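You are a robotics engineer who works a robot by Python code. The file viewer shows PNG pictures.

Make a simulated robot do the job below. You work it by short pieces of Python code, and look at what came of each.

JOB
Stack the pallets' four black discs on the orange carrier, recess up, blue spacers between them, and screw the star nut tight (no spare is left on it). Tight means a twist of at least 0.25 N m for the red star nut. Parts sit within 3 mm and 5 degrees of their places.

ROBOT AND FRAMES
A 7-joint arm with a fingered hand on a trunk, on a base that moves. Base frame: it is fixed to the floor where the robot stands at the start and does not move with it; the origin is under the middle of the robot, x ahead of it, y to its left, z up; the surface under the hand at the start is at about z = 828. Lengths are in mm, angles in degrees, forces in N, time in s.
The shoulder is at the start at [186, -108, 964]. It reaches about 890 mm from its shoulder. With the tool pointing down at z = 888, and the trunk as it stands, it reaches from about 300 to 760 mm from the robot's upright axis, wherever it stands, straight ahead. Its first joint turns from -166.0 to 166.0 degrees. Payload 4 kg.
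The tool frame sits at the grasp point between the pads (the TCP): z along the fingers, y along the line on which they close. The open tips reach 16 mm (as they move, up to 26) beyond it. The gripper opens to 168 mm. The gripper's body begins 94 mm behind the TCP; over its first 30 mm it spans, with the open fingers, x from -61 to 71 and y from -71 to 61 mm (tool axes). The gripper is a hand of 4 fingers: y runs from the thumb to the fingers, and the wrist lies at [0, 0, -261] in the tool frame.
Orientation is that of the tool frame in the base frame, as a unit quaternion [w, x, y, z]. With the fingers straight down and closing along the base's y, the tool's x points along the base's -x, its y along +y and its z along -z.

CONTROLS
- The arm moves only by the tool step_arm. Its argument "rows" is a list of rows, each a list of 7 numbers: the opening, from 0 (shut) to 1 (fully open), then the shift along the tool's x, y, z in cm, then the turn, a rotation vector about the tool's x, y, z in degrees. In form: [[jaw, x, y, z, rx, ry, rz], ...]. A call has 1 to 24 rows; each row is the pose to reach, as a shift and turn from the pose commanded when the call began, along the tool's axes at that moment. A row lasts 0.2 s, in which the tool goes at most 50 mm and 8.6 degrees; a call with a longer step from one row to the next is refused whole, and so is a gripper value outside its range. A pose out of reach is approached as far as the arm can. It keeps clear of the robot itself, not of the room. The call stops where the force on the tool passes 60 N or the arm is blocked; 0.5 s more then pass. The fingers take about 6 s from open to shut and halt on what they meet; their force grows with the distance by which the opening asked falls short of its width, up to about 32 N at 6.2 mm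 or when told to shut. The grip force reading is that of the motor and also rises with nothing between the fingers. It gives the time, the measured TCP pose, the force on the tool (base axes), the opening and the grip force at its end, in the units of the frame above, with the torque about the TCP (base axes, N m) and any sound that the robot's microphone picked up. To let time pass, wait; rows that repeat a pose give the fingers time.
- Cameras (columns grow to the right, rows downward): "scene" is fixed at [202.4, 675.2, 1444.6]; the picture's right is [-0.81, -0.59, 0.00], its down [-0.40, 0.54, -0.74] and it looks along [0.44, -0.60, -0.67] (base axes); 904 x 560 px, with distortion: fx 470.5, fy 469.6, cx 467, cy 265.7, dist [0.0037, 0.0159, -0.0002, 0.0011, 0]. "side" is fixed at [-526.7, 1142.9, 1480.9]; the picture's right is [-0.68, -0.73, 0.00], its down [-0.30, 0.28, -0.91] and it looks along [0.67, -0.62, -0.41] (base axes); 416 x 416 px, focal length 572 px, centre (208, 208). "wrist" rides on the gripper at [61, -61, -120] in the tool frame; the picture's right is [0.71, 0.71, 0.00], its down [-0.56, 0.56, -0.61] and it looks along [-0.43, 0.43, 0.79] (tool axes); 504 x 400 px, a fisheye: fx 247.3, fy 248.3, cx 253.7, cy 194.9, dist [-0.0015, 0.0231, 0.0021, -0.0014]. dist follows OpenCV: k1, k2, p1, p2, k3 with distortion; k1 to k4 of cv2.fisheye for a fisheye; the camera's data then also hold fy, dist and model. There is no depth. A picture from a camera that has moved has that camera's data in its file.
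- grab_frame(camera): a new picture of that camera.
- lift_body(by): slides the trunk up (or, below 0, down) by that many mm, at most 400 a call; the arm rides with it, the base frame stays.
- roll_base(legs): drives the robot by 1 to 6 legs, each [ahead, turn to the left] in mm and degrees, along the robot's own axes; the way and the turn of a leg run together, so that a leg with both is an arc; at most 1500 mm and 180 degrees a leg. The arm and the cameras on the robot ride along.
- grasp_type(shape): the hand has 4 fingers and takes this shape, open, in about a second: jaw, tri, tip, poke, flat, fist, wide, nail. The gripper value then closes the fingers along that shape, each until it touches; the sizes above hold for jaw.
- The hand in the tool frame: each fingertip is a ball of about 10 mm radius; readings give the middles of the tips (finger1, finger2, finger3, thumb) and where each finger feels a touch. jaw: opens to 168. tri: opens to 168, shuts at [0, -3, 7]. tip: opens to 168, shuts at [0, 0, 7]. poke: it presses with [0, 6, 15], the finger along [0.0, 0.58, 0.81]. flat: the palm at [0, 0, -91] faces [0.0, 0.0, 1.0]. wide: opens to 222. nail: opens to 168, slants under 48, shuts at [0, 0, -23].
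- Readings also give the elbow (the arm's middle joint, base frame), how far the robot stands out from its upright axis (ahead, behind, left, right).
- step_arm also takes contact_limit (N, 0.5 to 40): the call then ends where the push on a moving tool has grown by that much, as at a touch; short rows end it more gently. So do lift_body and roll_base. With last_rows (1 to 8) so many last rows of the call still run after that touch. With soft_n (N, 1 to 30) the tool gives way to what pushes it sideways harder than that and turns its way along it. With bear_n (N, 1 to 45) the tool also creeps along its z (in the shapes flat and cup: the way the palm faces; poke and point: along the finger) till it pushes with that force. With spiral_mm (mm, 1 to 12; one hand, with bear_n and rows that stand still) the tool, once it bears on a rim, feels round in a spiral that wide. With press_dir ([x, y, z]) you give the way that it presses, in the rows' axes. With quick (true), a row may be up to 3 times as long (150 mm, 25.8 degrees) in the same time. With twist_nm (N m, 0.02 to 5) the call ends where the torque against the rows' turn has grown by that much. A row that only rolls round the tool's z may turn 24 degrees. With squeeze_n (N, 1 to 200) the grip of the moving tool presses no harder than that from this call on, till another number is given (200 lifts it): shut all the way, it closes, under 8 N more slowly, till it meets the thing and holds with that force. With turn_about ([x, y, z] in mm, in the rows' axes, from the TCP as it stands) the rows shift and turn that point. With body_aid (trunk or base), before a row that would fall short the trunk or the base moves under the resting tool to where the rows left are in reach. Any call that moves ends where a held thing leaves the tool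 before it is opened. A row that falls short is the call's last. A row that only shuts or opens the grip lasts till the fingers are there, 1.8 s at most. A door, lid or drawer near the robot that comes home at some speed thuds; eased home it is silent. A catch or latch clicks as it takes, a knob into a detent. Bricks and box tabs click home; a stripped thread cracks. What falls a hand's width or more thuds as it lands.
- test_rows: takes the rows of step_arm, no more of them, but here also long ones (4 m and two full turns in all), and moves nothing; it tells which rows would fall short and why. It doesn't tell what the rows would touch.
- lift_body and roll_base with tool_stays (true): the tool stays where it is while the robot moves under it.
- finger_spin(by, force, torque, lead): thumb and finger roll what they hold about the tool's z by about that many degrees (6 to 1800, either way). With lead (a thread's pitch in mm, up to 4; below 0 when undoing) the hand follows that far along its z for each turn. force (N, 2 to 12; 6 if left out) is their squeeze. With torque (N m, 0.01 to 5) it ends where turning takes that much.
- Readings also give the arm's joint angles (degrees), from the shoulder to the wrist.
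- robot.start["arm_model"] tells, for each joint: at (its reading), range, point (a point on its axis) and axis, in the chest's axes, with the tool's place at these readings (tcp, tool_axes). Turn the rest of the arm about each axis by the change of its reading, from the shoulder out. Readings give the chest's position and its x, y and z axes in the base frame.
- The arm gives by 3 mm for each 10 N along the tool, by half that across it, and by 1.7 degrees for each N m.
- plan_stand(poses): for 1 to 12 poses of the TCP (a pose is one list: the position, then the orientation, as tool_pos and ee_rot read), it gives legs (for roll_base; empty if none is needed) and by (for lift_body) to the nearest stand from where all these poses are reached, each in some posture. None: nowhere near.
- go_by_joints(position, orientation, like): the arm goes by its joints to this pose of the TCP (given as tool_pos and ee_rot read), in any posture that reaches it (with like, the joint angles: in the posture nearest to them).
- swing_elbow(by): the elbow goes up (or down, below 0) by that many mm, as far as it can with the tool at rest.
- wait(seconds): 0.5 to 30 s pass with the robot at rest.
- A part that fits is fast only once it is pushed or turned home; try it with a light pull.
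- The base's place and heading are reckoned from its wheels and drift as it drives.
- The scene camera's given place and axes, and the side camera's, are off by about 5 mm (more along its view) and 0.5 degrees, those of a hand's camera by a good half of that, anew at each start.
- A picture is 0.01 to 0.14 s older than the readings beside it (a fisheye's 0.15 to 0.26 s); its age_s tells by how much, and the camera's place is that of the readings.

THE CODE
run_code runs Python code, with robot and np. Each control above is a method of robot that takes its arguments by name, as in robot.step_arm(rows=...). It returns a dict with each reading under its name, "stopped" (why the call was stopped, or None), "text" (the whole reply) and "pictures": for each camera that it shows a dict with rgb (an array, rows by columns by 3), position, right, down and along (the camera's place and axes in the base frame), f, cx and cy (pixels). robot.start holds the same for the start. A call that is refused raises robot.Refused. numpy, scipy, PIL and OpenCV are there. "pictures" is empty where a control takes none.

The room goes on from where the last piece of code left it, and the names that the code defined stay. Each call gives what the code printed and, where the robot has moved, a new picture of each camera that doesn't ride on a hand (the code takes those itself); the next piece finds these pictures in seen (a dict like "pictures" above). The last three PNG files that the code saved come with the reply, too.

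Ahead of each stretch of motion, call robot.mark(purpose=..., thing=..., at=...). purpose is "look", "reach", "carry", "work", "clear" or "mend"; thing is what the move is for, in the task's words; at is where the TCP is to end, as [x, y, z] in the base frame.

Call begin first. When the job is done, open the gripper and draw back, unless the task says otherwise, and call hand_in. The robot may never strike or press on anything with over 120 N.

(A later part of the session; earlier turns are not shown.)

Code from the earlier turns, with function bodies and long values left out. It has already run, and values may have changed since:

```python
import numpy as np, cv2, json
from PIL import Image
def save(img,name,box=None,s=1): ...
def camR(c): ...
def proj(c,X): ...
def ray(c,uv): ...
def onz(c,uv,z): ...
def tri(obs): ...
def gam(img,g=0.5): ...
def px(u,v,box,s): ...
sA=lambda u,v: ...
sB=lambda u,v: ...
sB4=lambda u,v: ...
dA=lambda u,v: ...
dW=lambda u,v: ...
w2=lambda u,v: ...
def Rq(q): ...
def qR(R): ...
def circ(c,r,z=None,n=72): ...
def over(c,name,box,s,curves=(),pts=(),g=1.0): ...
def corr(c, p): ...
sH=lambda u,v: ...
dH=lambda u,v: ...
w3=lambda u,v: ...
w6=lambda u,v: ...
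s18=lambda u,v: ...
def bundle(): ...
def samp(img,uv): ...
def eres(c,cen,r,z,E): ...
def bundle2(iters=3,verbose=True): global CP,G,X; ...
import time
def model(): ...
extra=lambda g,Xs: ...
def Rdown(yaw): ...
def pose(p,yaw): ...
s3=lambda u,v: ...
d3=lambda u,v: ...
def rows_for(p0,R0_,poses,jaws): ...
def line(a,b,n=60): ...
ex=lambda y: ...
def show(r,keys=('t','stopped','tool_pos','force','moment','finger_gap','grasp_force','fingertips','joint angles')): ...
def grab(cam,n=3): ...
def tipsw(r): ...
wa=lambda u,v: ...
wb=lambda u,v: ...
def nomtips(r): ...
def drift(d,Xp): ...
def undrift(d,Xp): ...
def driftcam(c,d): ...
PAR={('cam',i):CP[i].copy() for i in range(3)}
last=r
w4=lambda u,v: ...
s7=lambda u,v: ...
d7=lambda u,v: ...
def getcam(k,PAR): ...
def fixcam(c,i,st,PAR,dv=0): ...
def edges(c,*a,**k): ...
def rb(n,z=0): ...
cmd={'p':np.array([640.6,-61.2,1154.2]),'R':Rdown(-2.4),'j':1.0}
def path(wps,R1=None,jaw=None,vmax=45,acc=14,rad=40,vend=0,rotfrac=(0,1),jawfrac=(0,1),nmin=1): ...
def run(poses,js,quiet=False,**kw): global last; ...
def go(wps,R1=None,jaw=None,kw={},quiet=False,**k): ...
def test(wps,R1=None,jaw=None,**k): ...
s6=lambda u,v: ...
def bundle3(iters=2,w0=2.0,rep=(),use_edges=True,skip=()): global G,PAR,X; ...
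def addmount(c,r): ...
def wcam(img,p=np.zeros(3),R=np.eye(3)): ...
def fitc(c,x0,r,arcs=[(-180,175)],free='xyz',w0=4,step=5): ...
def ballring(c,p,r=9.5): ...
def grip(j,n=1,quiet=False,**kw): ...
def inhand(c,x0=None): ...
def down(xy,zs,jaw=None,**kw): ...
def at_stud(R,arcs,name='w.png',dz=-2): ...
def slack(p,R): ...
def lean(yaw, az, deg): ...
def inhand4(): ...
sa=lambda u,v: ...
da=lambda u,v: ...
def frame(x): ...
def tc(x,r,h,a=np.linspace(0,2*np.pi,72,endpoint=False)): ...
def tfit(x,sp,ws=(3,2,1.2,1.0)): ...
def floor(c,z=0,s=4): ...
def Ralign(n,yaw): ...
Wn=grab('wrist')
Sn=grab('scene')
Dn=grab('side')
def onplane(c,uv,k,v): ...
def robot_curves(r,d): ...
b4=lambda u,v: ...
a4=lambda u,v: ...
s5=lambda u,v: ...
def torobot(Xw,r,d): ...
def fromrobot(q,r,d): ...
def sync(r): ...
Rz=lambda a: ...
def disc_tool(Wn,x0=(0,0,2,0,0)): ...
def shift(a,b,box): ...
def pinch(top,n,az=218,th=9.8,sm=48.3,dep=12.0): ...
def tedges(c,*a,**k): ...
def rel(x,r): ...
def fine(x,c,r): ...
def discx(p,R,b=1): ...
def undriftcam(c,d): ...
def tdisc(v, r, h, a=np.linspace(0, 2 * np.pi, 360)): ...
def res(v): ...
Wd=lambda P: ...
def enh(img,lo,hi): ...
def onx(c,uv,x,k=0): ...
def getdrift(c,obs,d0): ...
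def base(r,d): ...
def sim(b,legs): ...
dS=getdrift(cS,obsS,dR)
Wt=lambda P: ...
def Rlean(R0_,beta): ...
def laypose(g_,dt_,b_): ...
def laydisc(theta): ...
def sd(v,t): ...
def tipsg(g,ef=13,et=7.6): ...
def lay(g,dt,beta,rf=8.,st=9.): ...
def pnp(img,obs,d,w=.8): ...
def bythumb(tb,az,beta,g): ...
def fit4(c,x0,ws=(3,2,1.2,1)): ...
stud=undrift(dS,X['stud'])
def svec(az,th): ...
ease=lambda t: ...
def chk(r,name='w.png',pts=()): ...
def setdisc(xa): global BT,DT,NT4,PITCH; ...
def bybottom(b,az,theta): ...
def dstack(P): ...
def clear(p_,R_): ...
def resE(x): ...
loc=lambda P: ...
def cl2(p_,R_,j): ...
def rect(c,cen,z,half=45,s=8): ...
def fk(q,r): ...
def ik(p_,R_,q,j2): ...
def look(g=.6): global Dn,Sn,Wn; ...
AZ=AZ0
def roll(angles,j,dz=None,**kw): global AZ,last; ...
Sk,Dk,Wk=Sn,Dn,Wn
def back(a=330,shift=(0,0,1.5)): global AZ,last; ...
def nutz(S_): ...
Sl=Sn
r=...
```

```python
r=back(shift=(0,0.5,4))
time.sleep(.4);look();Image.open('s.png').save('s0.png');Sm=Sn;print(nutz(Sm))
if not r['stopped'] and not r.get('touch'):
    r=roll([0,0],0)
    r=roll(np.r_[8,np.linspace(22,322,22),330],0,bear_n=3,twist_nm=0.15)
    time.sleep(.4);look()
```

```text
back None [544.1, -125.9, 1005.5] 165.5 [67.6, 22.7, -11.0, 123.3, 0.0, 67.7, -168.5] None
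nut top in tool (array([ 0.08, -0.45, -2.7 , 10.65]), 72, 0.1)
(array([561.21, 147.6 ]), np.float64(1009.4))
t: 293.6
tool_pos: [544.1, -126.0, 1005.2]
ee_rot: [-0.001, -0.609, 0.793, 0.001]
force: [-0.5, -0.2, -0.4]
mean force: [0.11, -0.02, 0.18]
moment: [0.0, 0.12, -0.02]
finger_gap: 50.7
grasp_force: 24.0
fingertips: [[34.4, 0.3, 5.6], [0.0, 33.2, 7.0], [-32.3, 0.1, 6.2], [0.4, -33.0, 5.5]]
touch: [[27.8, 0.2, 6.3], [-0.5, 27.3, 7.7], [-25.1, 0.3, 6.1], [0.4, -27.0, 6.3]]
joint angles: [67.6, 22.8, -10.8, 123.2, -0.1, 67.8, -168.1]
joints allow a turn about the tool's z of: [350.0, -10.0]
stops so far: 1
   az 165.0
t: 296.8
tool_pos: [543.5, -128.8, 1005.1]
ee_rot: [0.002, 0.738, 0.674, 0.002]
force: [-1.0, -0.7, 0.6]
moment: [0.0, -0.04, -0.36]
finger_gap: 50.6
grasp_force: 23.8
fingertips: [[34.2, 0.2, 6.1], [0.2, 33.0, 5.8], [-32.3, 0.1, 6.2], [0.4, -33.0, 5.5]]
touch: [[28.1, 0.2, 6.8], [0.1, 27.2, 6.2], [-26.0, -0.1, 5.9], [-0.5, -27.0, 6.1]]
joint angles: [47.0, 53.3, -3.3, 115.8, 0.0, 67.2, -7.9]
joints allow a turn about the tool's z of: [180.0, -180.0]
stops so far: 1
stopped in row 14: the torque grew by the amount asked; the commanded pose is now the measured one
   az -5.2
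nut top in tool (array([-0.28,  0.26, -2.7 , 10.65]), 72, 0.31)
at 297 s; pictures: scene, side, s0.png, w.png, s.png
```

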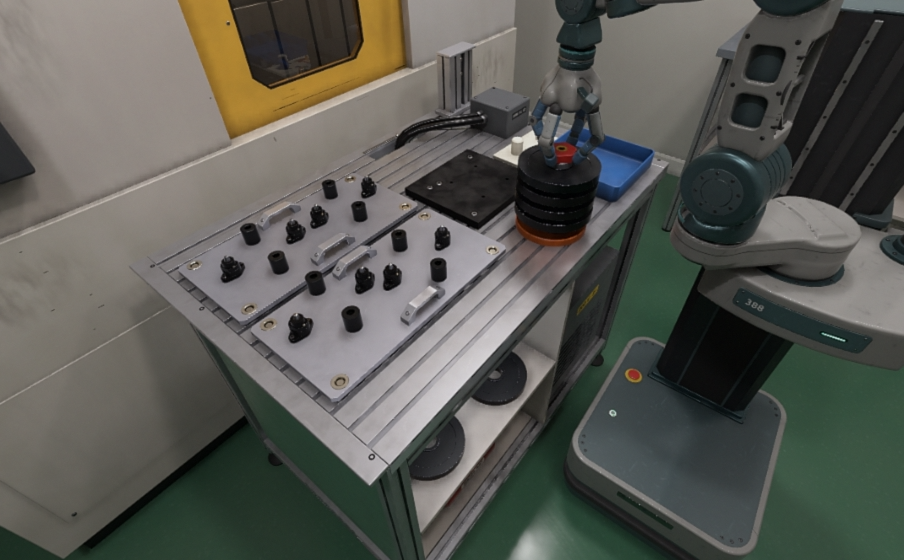

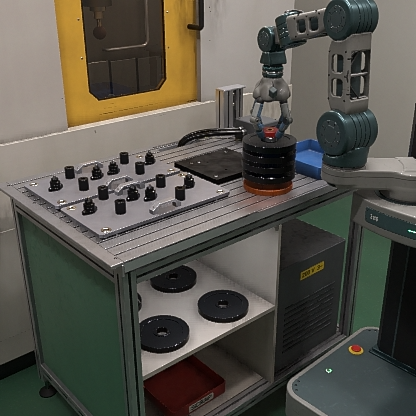

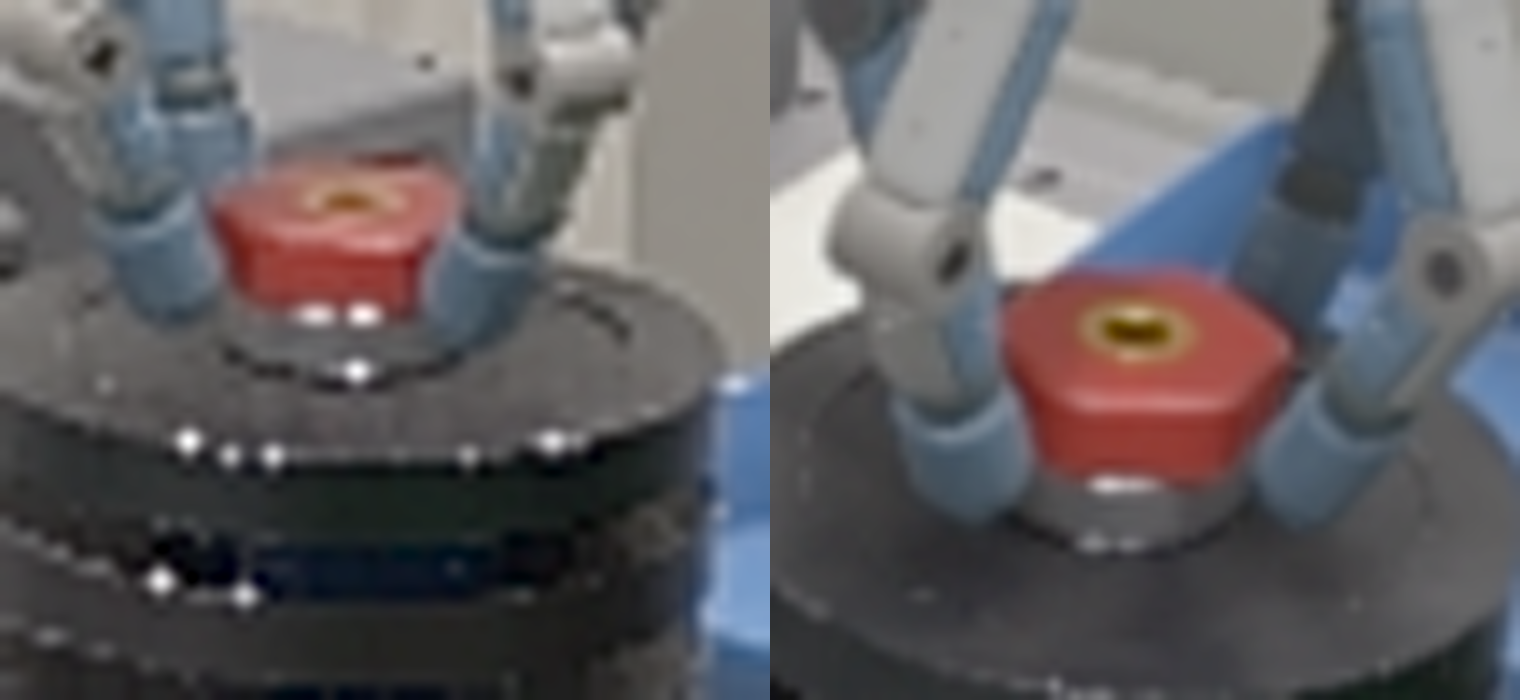

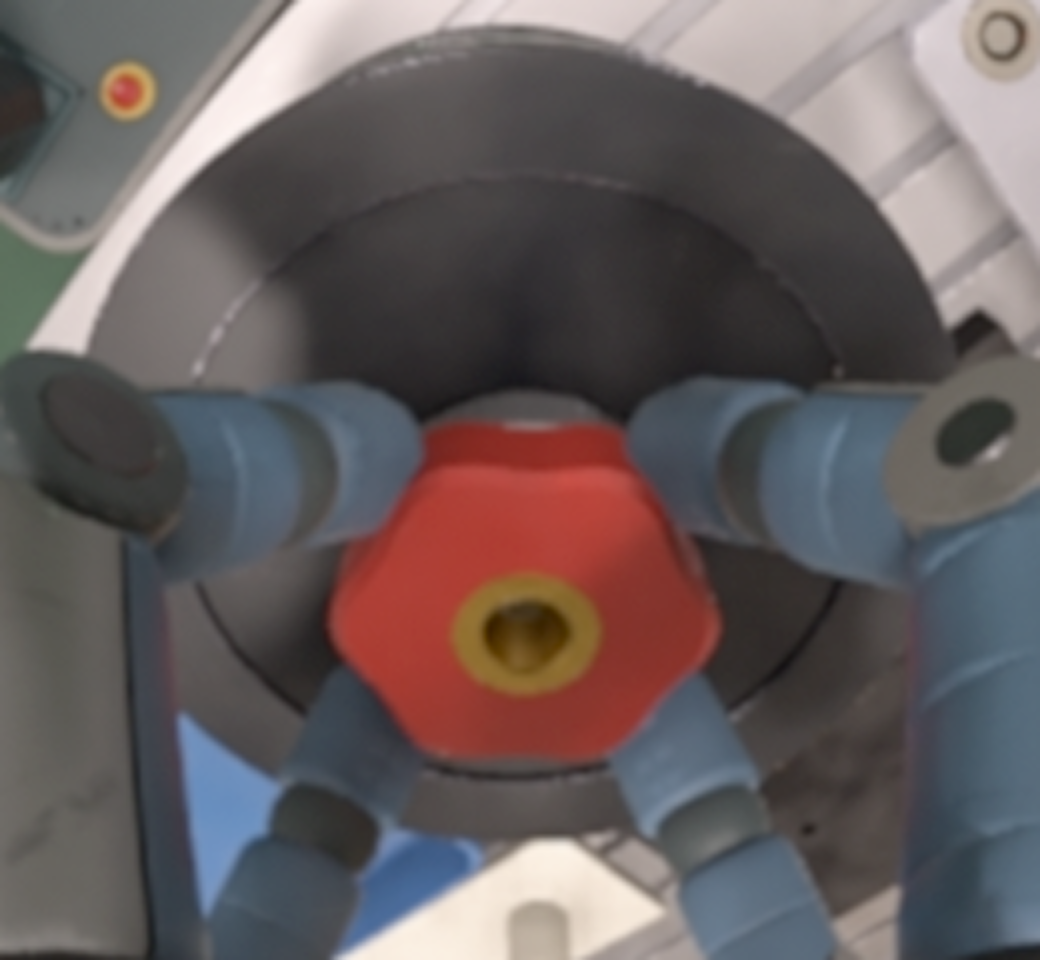

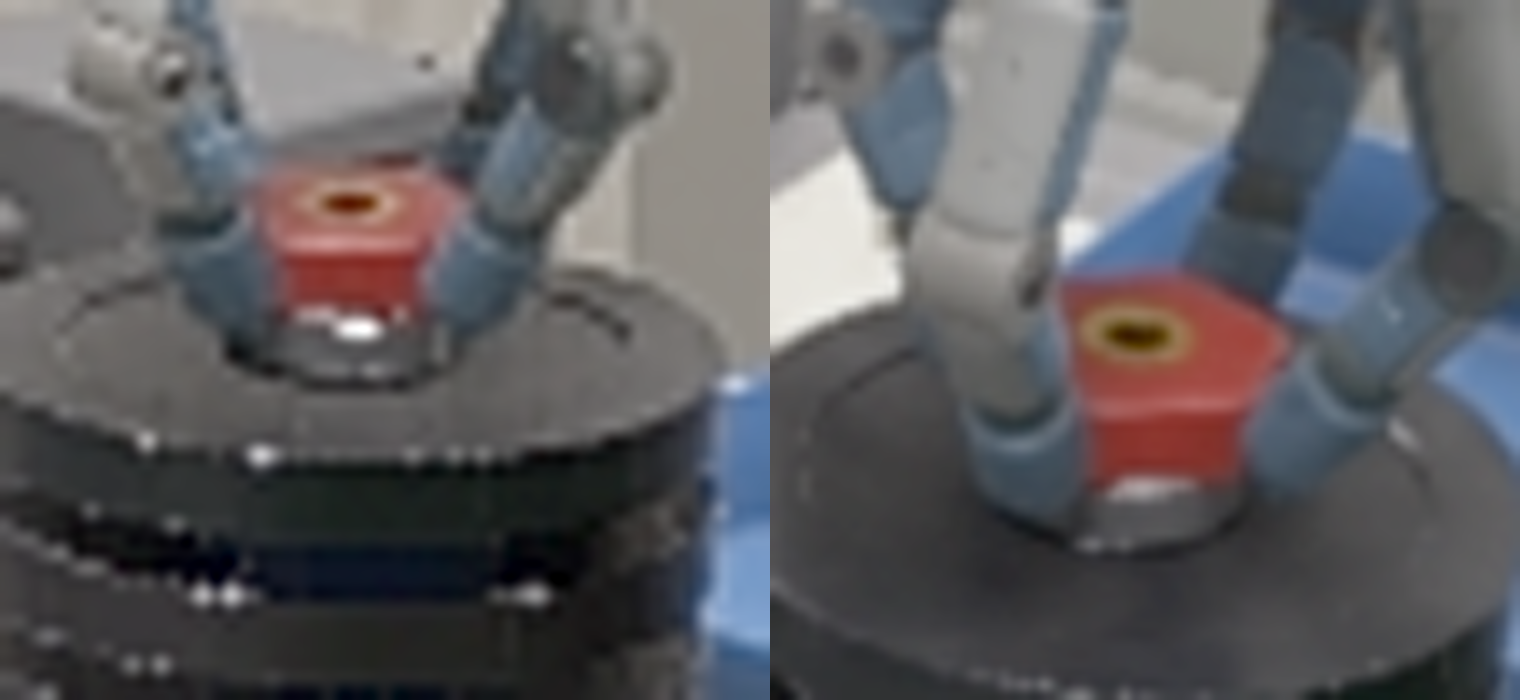

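```python
print(nutz(Sn));Wt0=Wn;St0=Sn;az0=AZ
robot.mark(purpose="work",thing="red star nut",at=[543.5,-128.8,1005.])
r=roll([1,2,3,4,5,6],0,twist_nm=1.0)
ms=[robot.wait(seconds=.5)['moment'] for i in range(2)];print(ms)
look()
```

```text
(array([561.45, 148.07]), np.float64(1008.4))
t: 298.5
tool_pos: [543.4, -128.7, 1005.1]
ee_rot: [0.001, 0.764, 0.645, 0.003]
force: [-0.7, -1.2, 0.4]
moment: [-0.02, -0.02, 0.49]
finger_gap: 50.6
grasp_force: 24.4
fingertips: [[34.2, 0.2, 6.1], [0.2, 33.0, 5.8], [-32.3, 0.1, 6.2], [0.4, -33.0, 5.5]]
touch: [[28.2, 0.0, 6.1], [-0.1, 27.0, 6.2], [-25.4, 0.0, 6.4], [-0.2, -27.2, 6.2]]
joint angles: [46.6, 54.0, -3.1, 115.7, -0.2, 67.1, -3.5]
joints allow a turn about the tool's z of: [180.0, -180.0]
stops so far: 1
   az -9.7
[[0.02, -0.03, 0.5], [0.0, 0.01, 0.47]]
nut top in tool (array([-0.28,  0.3 , -2.7 , 10.65]), 72, 0.31)
at 300 s; pictures: scene, side, w.png, s.png
```

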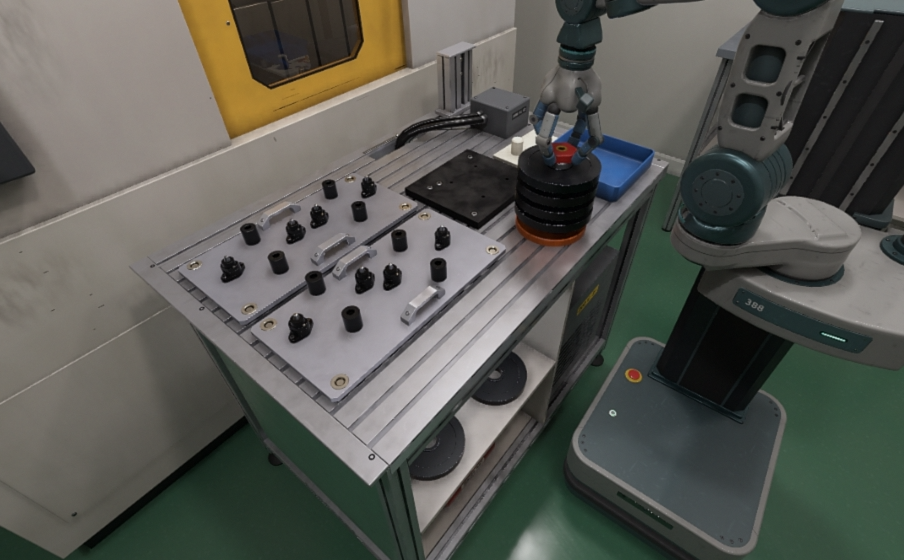

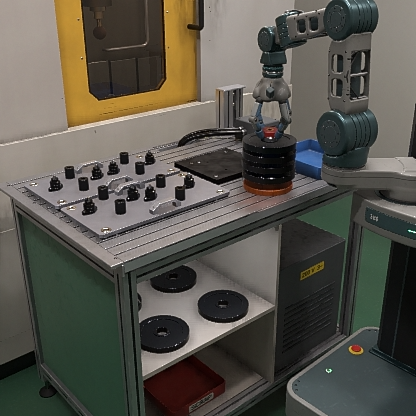

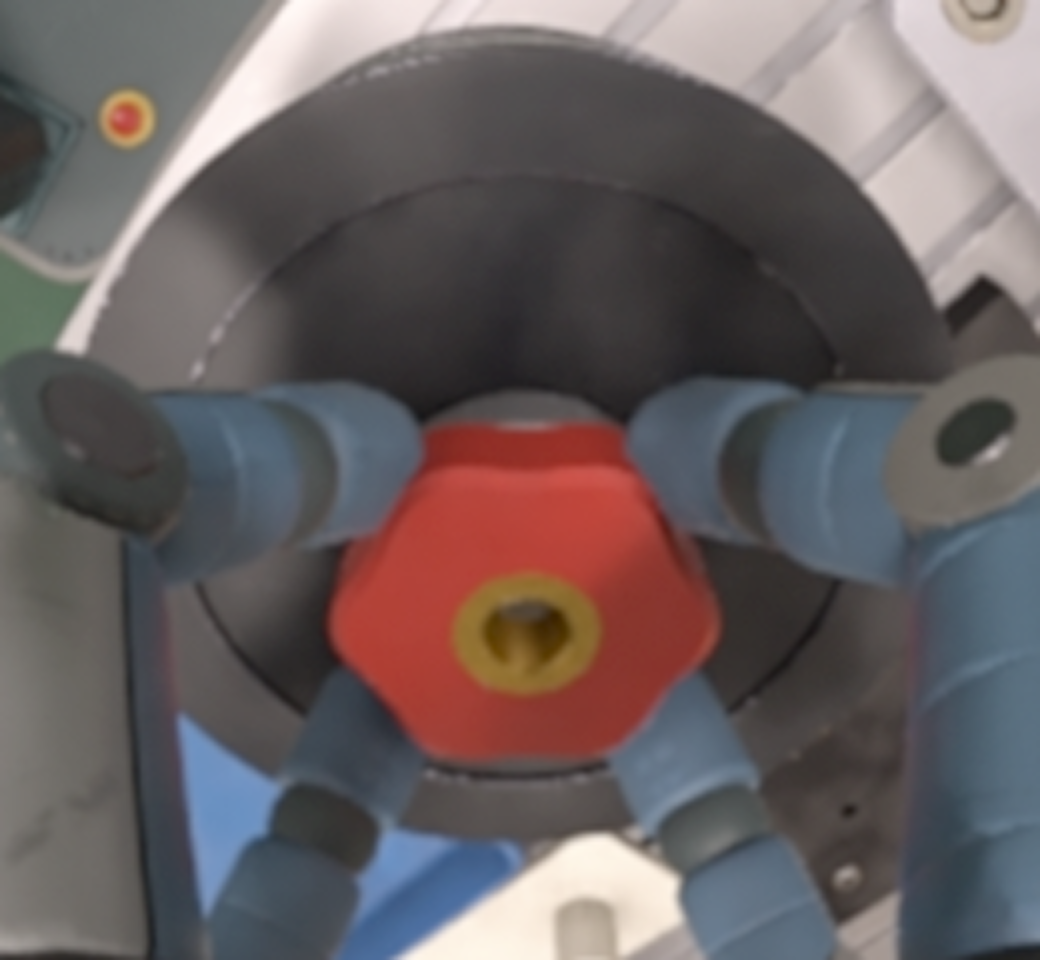

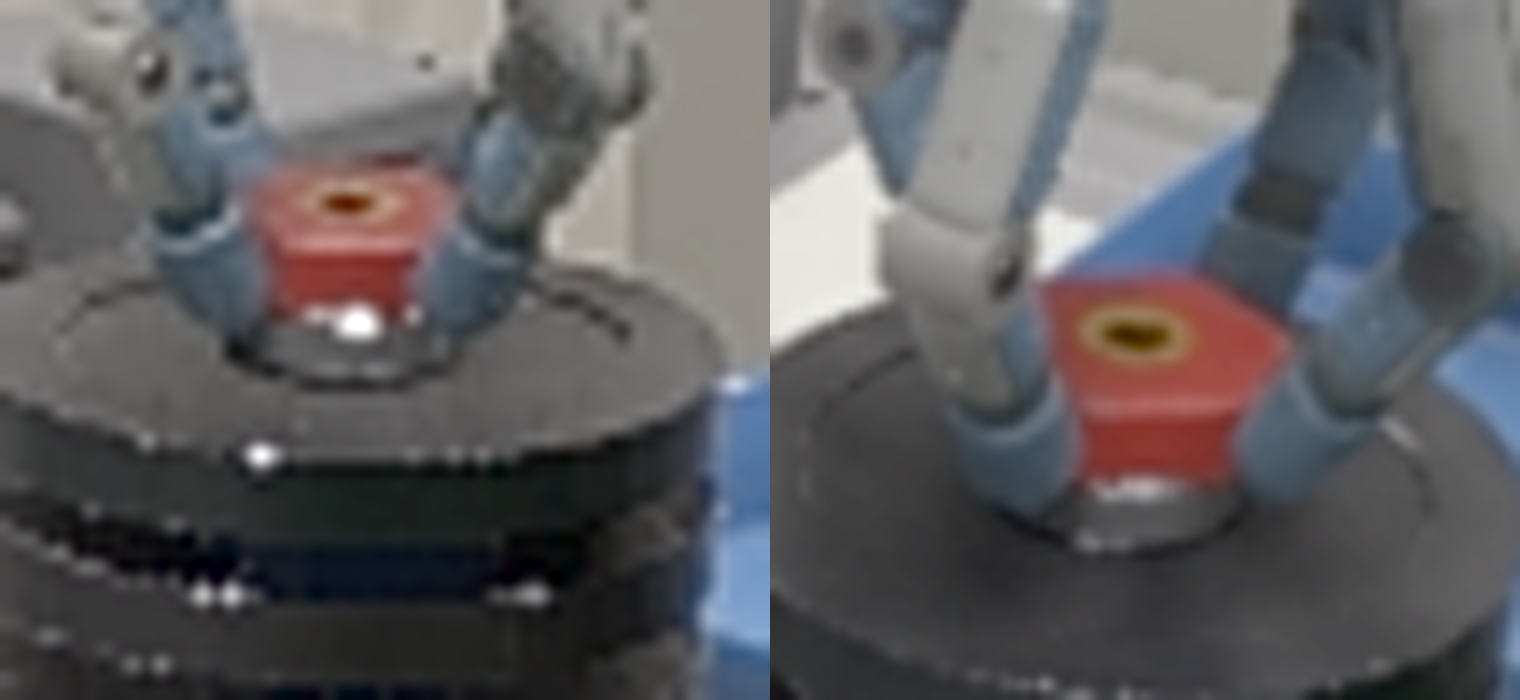

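```python
sync(last);cmd['R']=Rdown(AZ-90);p0=cmd['p'].copy();pe=p0+[-15,0,110]
robot.mark(purpose="clear",thing="red star nut",at=[float(v) for v in pe])
cmd['j']=72/168
ps,js=path([p0+[0,0,50],pe],None,100/168,vmax=30,acc=9)
ps=[(p0,cmd['R'])]+ps;js=[72/168]+js
print(robot.test_rows(rows=rows_for(cmd['p'],cmd['R'],ps,js))['text'])
r=run(ps,js)
time.sleep(.6)
WF=grab('wrist',8);cF=wcam(WF,cmd['p'],cmd['R']);SF=grab('scene',10);DF=grab('side',10)
print(nutz(SF))
save(gam(WF['rgb'],.7),'w.png',None,2.5)
cSF=undriftcam(fixcam(SF,0,None,PAR),dS);cDF=undriftcam(fixcam(DF,1,None,PAR),dS)
rings=[circ(stud,80,z_,n=48) for z_ in(885,916.5,948,979)]
over(cSF,'s.png',(495,125,620,255),9,rings,g=.5);over(cDF,'d.png',(232,118,307,200),14,rings,g=.5)
```

```text
every row is in reach
fingertips at the last pose, as now bent (base frame): [[535.0, -94.0, 1109.0], [561.0, -134.0, 1109.0], [523.0, -159.0, 1109.0], [496.0, -122.0, 1109.0]]
t: 302.2
tool_pos: [528.0, -127.4, 1115.0]
ee_rot: [0.002, 0.769, 0.64, 0.001]
force: [-0.6, 0.3, -0.3]
moment: [-0.01, 0.0, 0.01]
finger_gap: 99.5
grasp_force: 0.0
fingertips: [[58.8, -0.1, 6.7], [-0.8, 59.0, 6.6], [-59.1, 0.2, 5.6], [0.9, -60.2, 6.6]]
joint angles: [48.5, 52.1, -9.4, 100.0, -1.4, 89.0, -1.3]
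elbow: [246.4, -62.0, 1341.7]
joints allow a turn about the tool's z of: [240.0, -220.0]
chest position: [122.4, -227.3, 1079.4]
stops so far: 1
   cmd [ 528.4 -128.7 1115.1] err [-0.4  1.3 -0.1] [-0.1  -0.24 -0.81] F [-0.6, 0.3, -0.3]
(array([561.15, 147.96]), np.float64(1008.7))
at 302 s; pictures: scene, side, w.png, s.png, d.png
```

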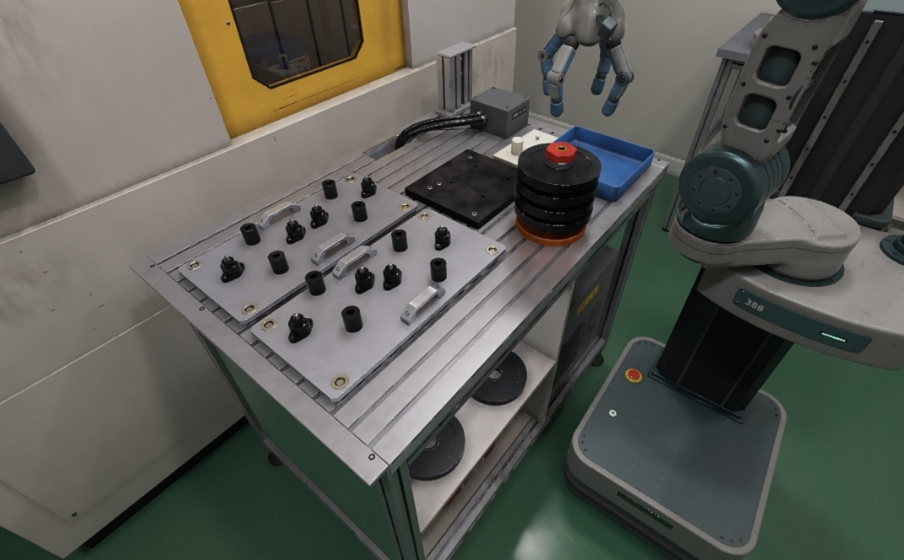

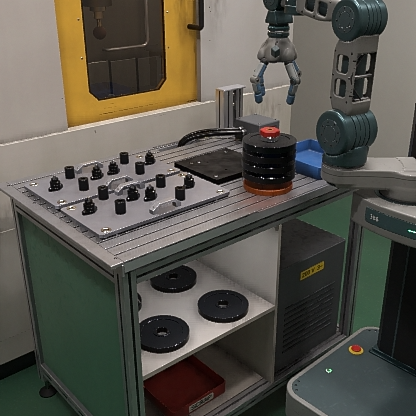

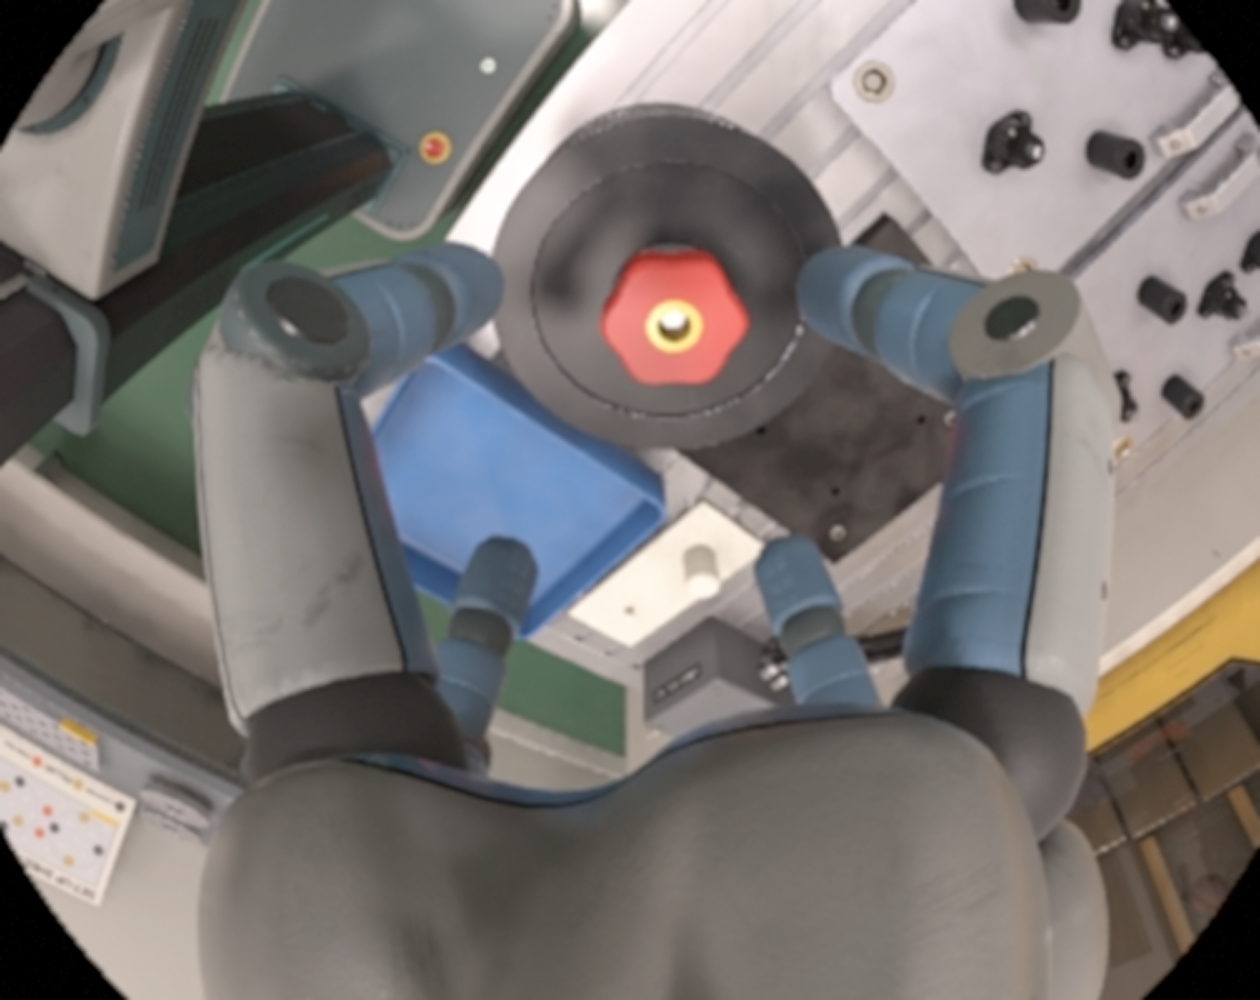

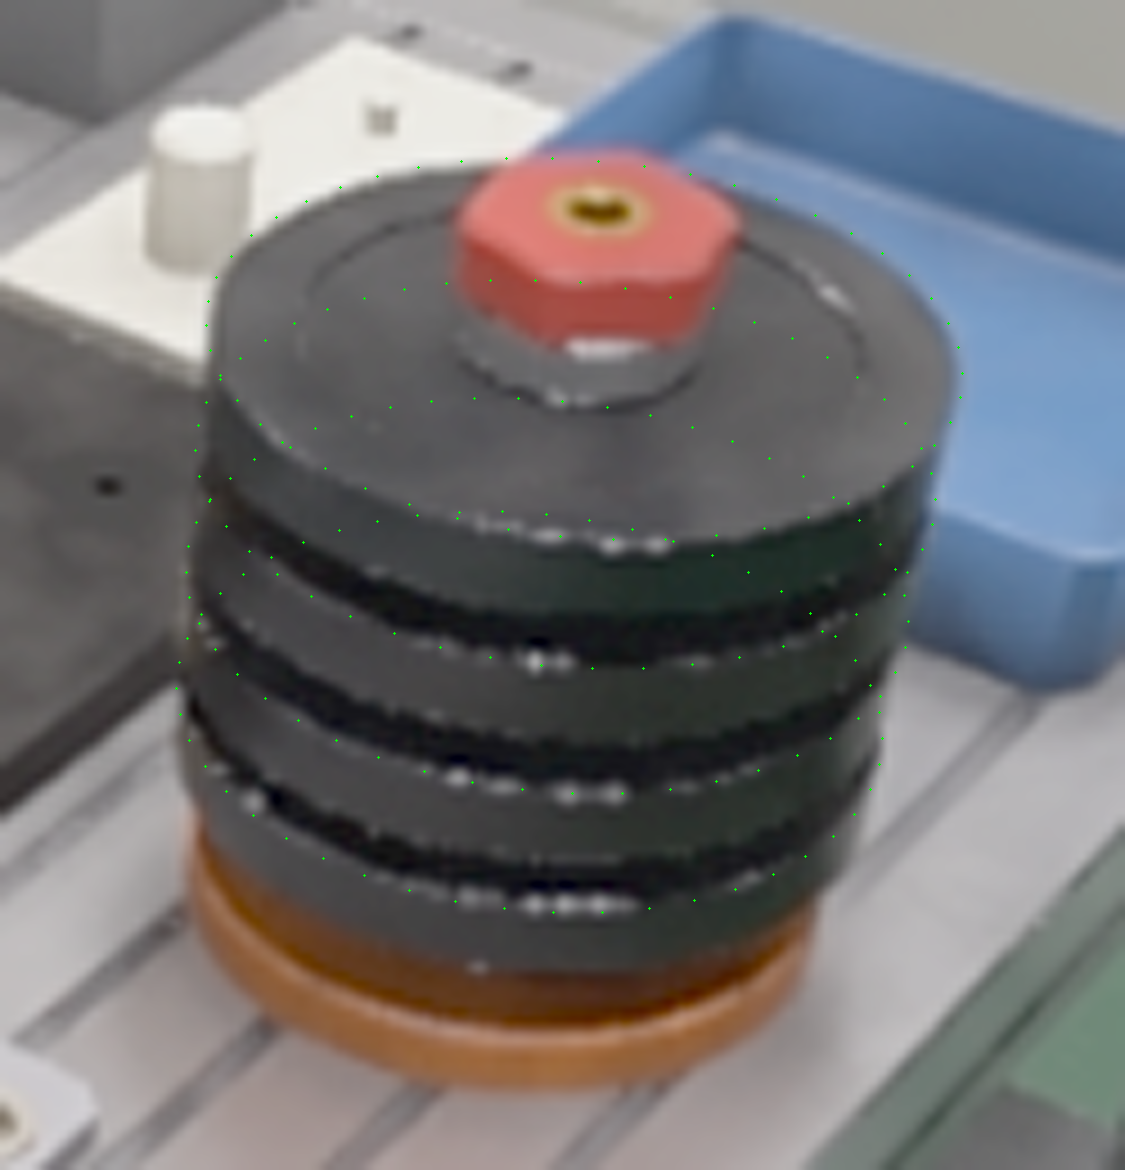

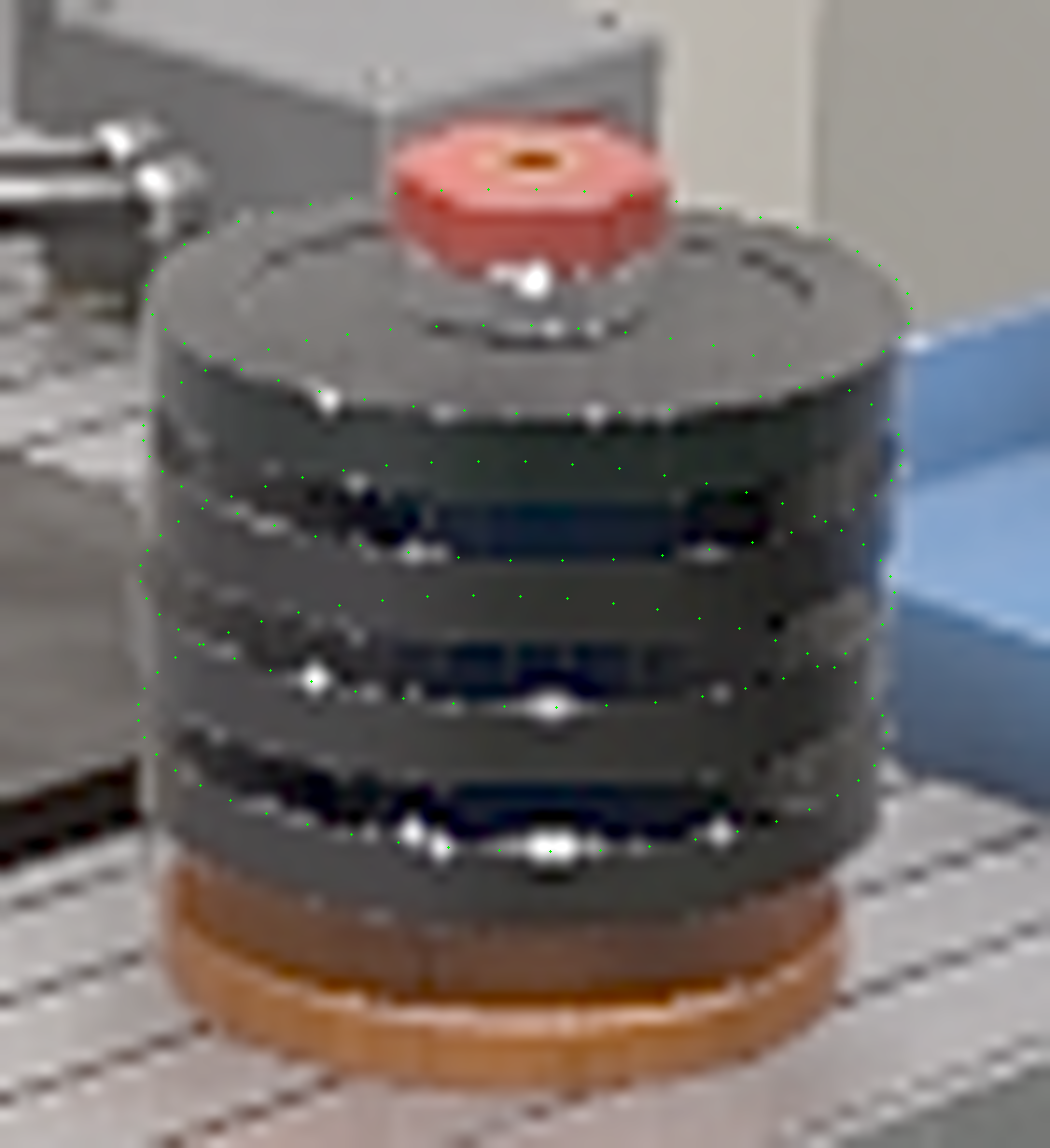

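```python
s0=robot.start['pictures']['scene']['rgb'];d0=robot.start['pictures']['side']['rgb']
save(np.vstack([gam(s0,.7)[40:500,110:700],gam(SF['rgb'],.7)[40:500,110:700]]),'c.png',None,1.6)
save(gam(robot.start['pictures']['wrist']['rgb'],.7),'w.png',None,2)
for nm_,box in dict(tray=(600,150,670,205),carrier=(505,225,600,255),pallet1=(300,290,450,405),box=(470,85,530,125)).items(): print(nm_,shift(dict(rgb=s0),SF,box))
```

```text
tray [-0.07  0.02]
Traceback (most recent call last):
  File "code129", line 4, in <module>
    for nm_,box in dict(tray=(600,150,670,205),carrier=(505,225,600,255),pallet1=(300,290,450,405),box=(470,85,530,125)).items(): print(nm_,shift(dict(rgb=s0),SF,box))
                                                                                                                                            ~~~~~^^^^^^^^^^^^^^^^^^^^^
  File "code70", line 9, in shift
    M=np.eye(2,3,dtype=np.float32);_,M=cv2.findTransformECC(A,B,M,cv2.MOTION_TRANSLATION,(3,100,1e-6),None,1);return M[:,2].round(2)
                                       ~~~~~~~~~~~~~~~~~~~~^^^^^^^^^^^^^^^^^^^^^^^^^^^^^^^^^^^^^^^^^^^^^^^^^^
cv2.error: OpenCV(4.12.0) /io/opencv/modules/video/src/ecc.cpp:589: error: (-7:Iterations do not converge) The algorithm stopped before its convergence. The correlation is going to be minimized. Images may be uncorrelated or non-overlapped in function 'findTransformECC'
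at 302 s; pictures: c.png, w.png
```

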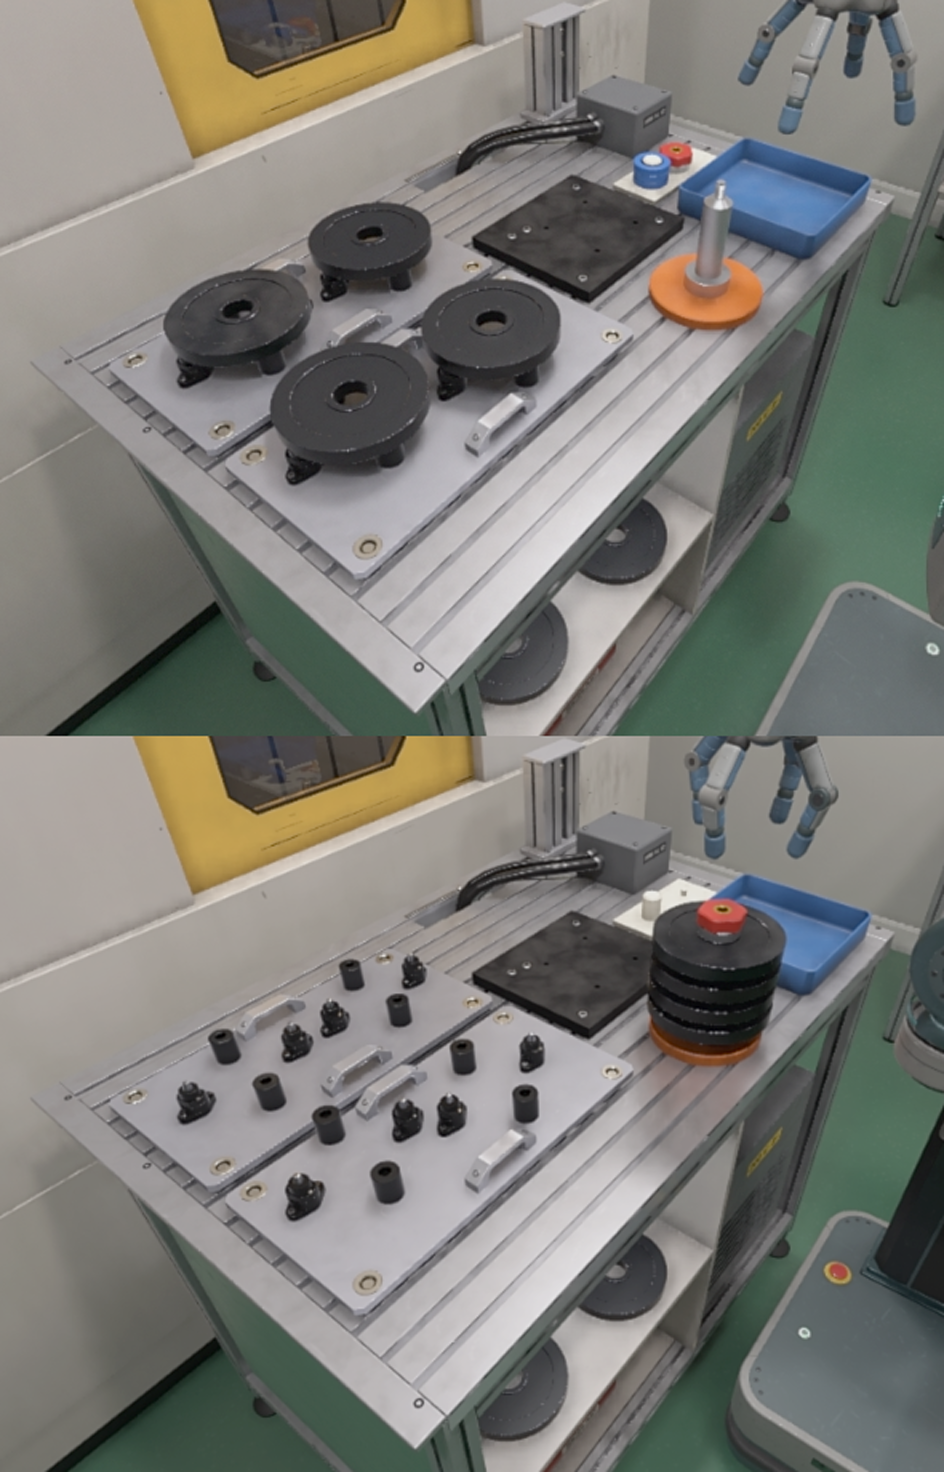

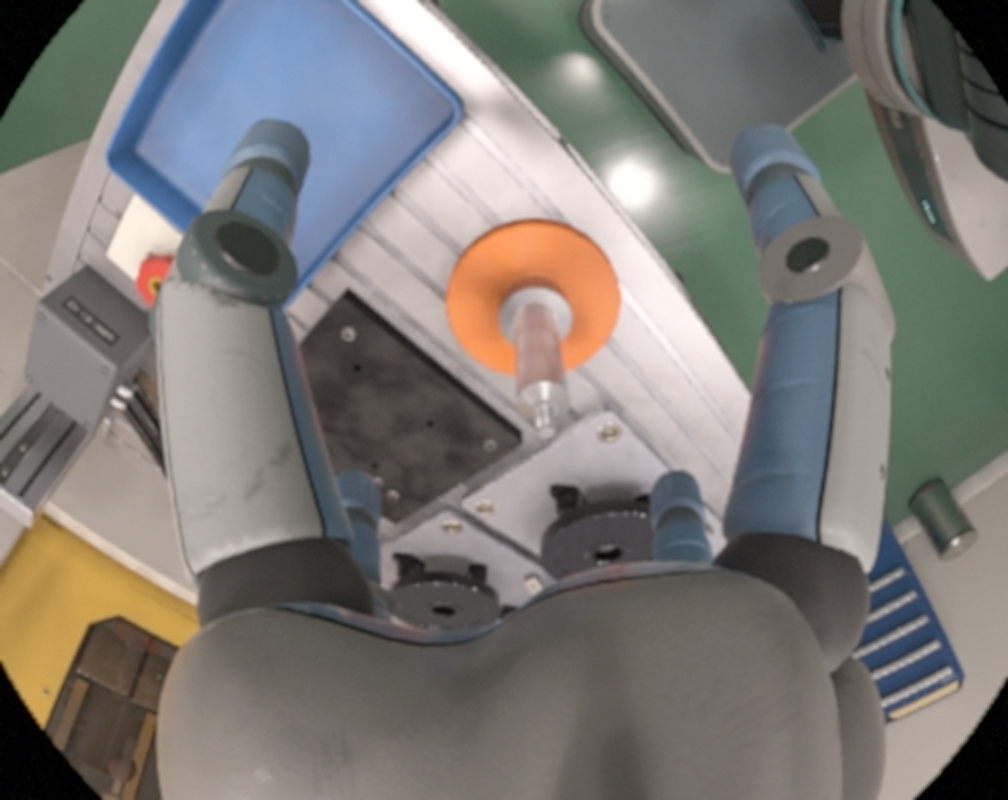

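Request:
hand_in()

```text
Handed in.
```

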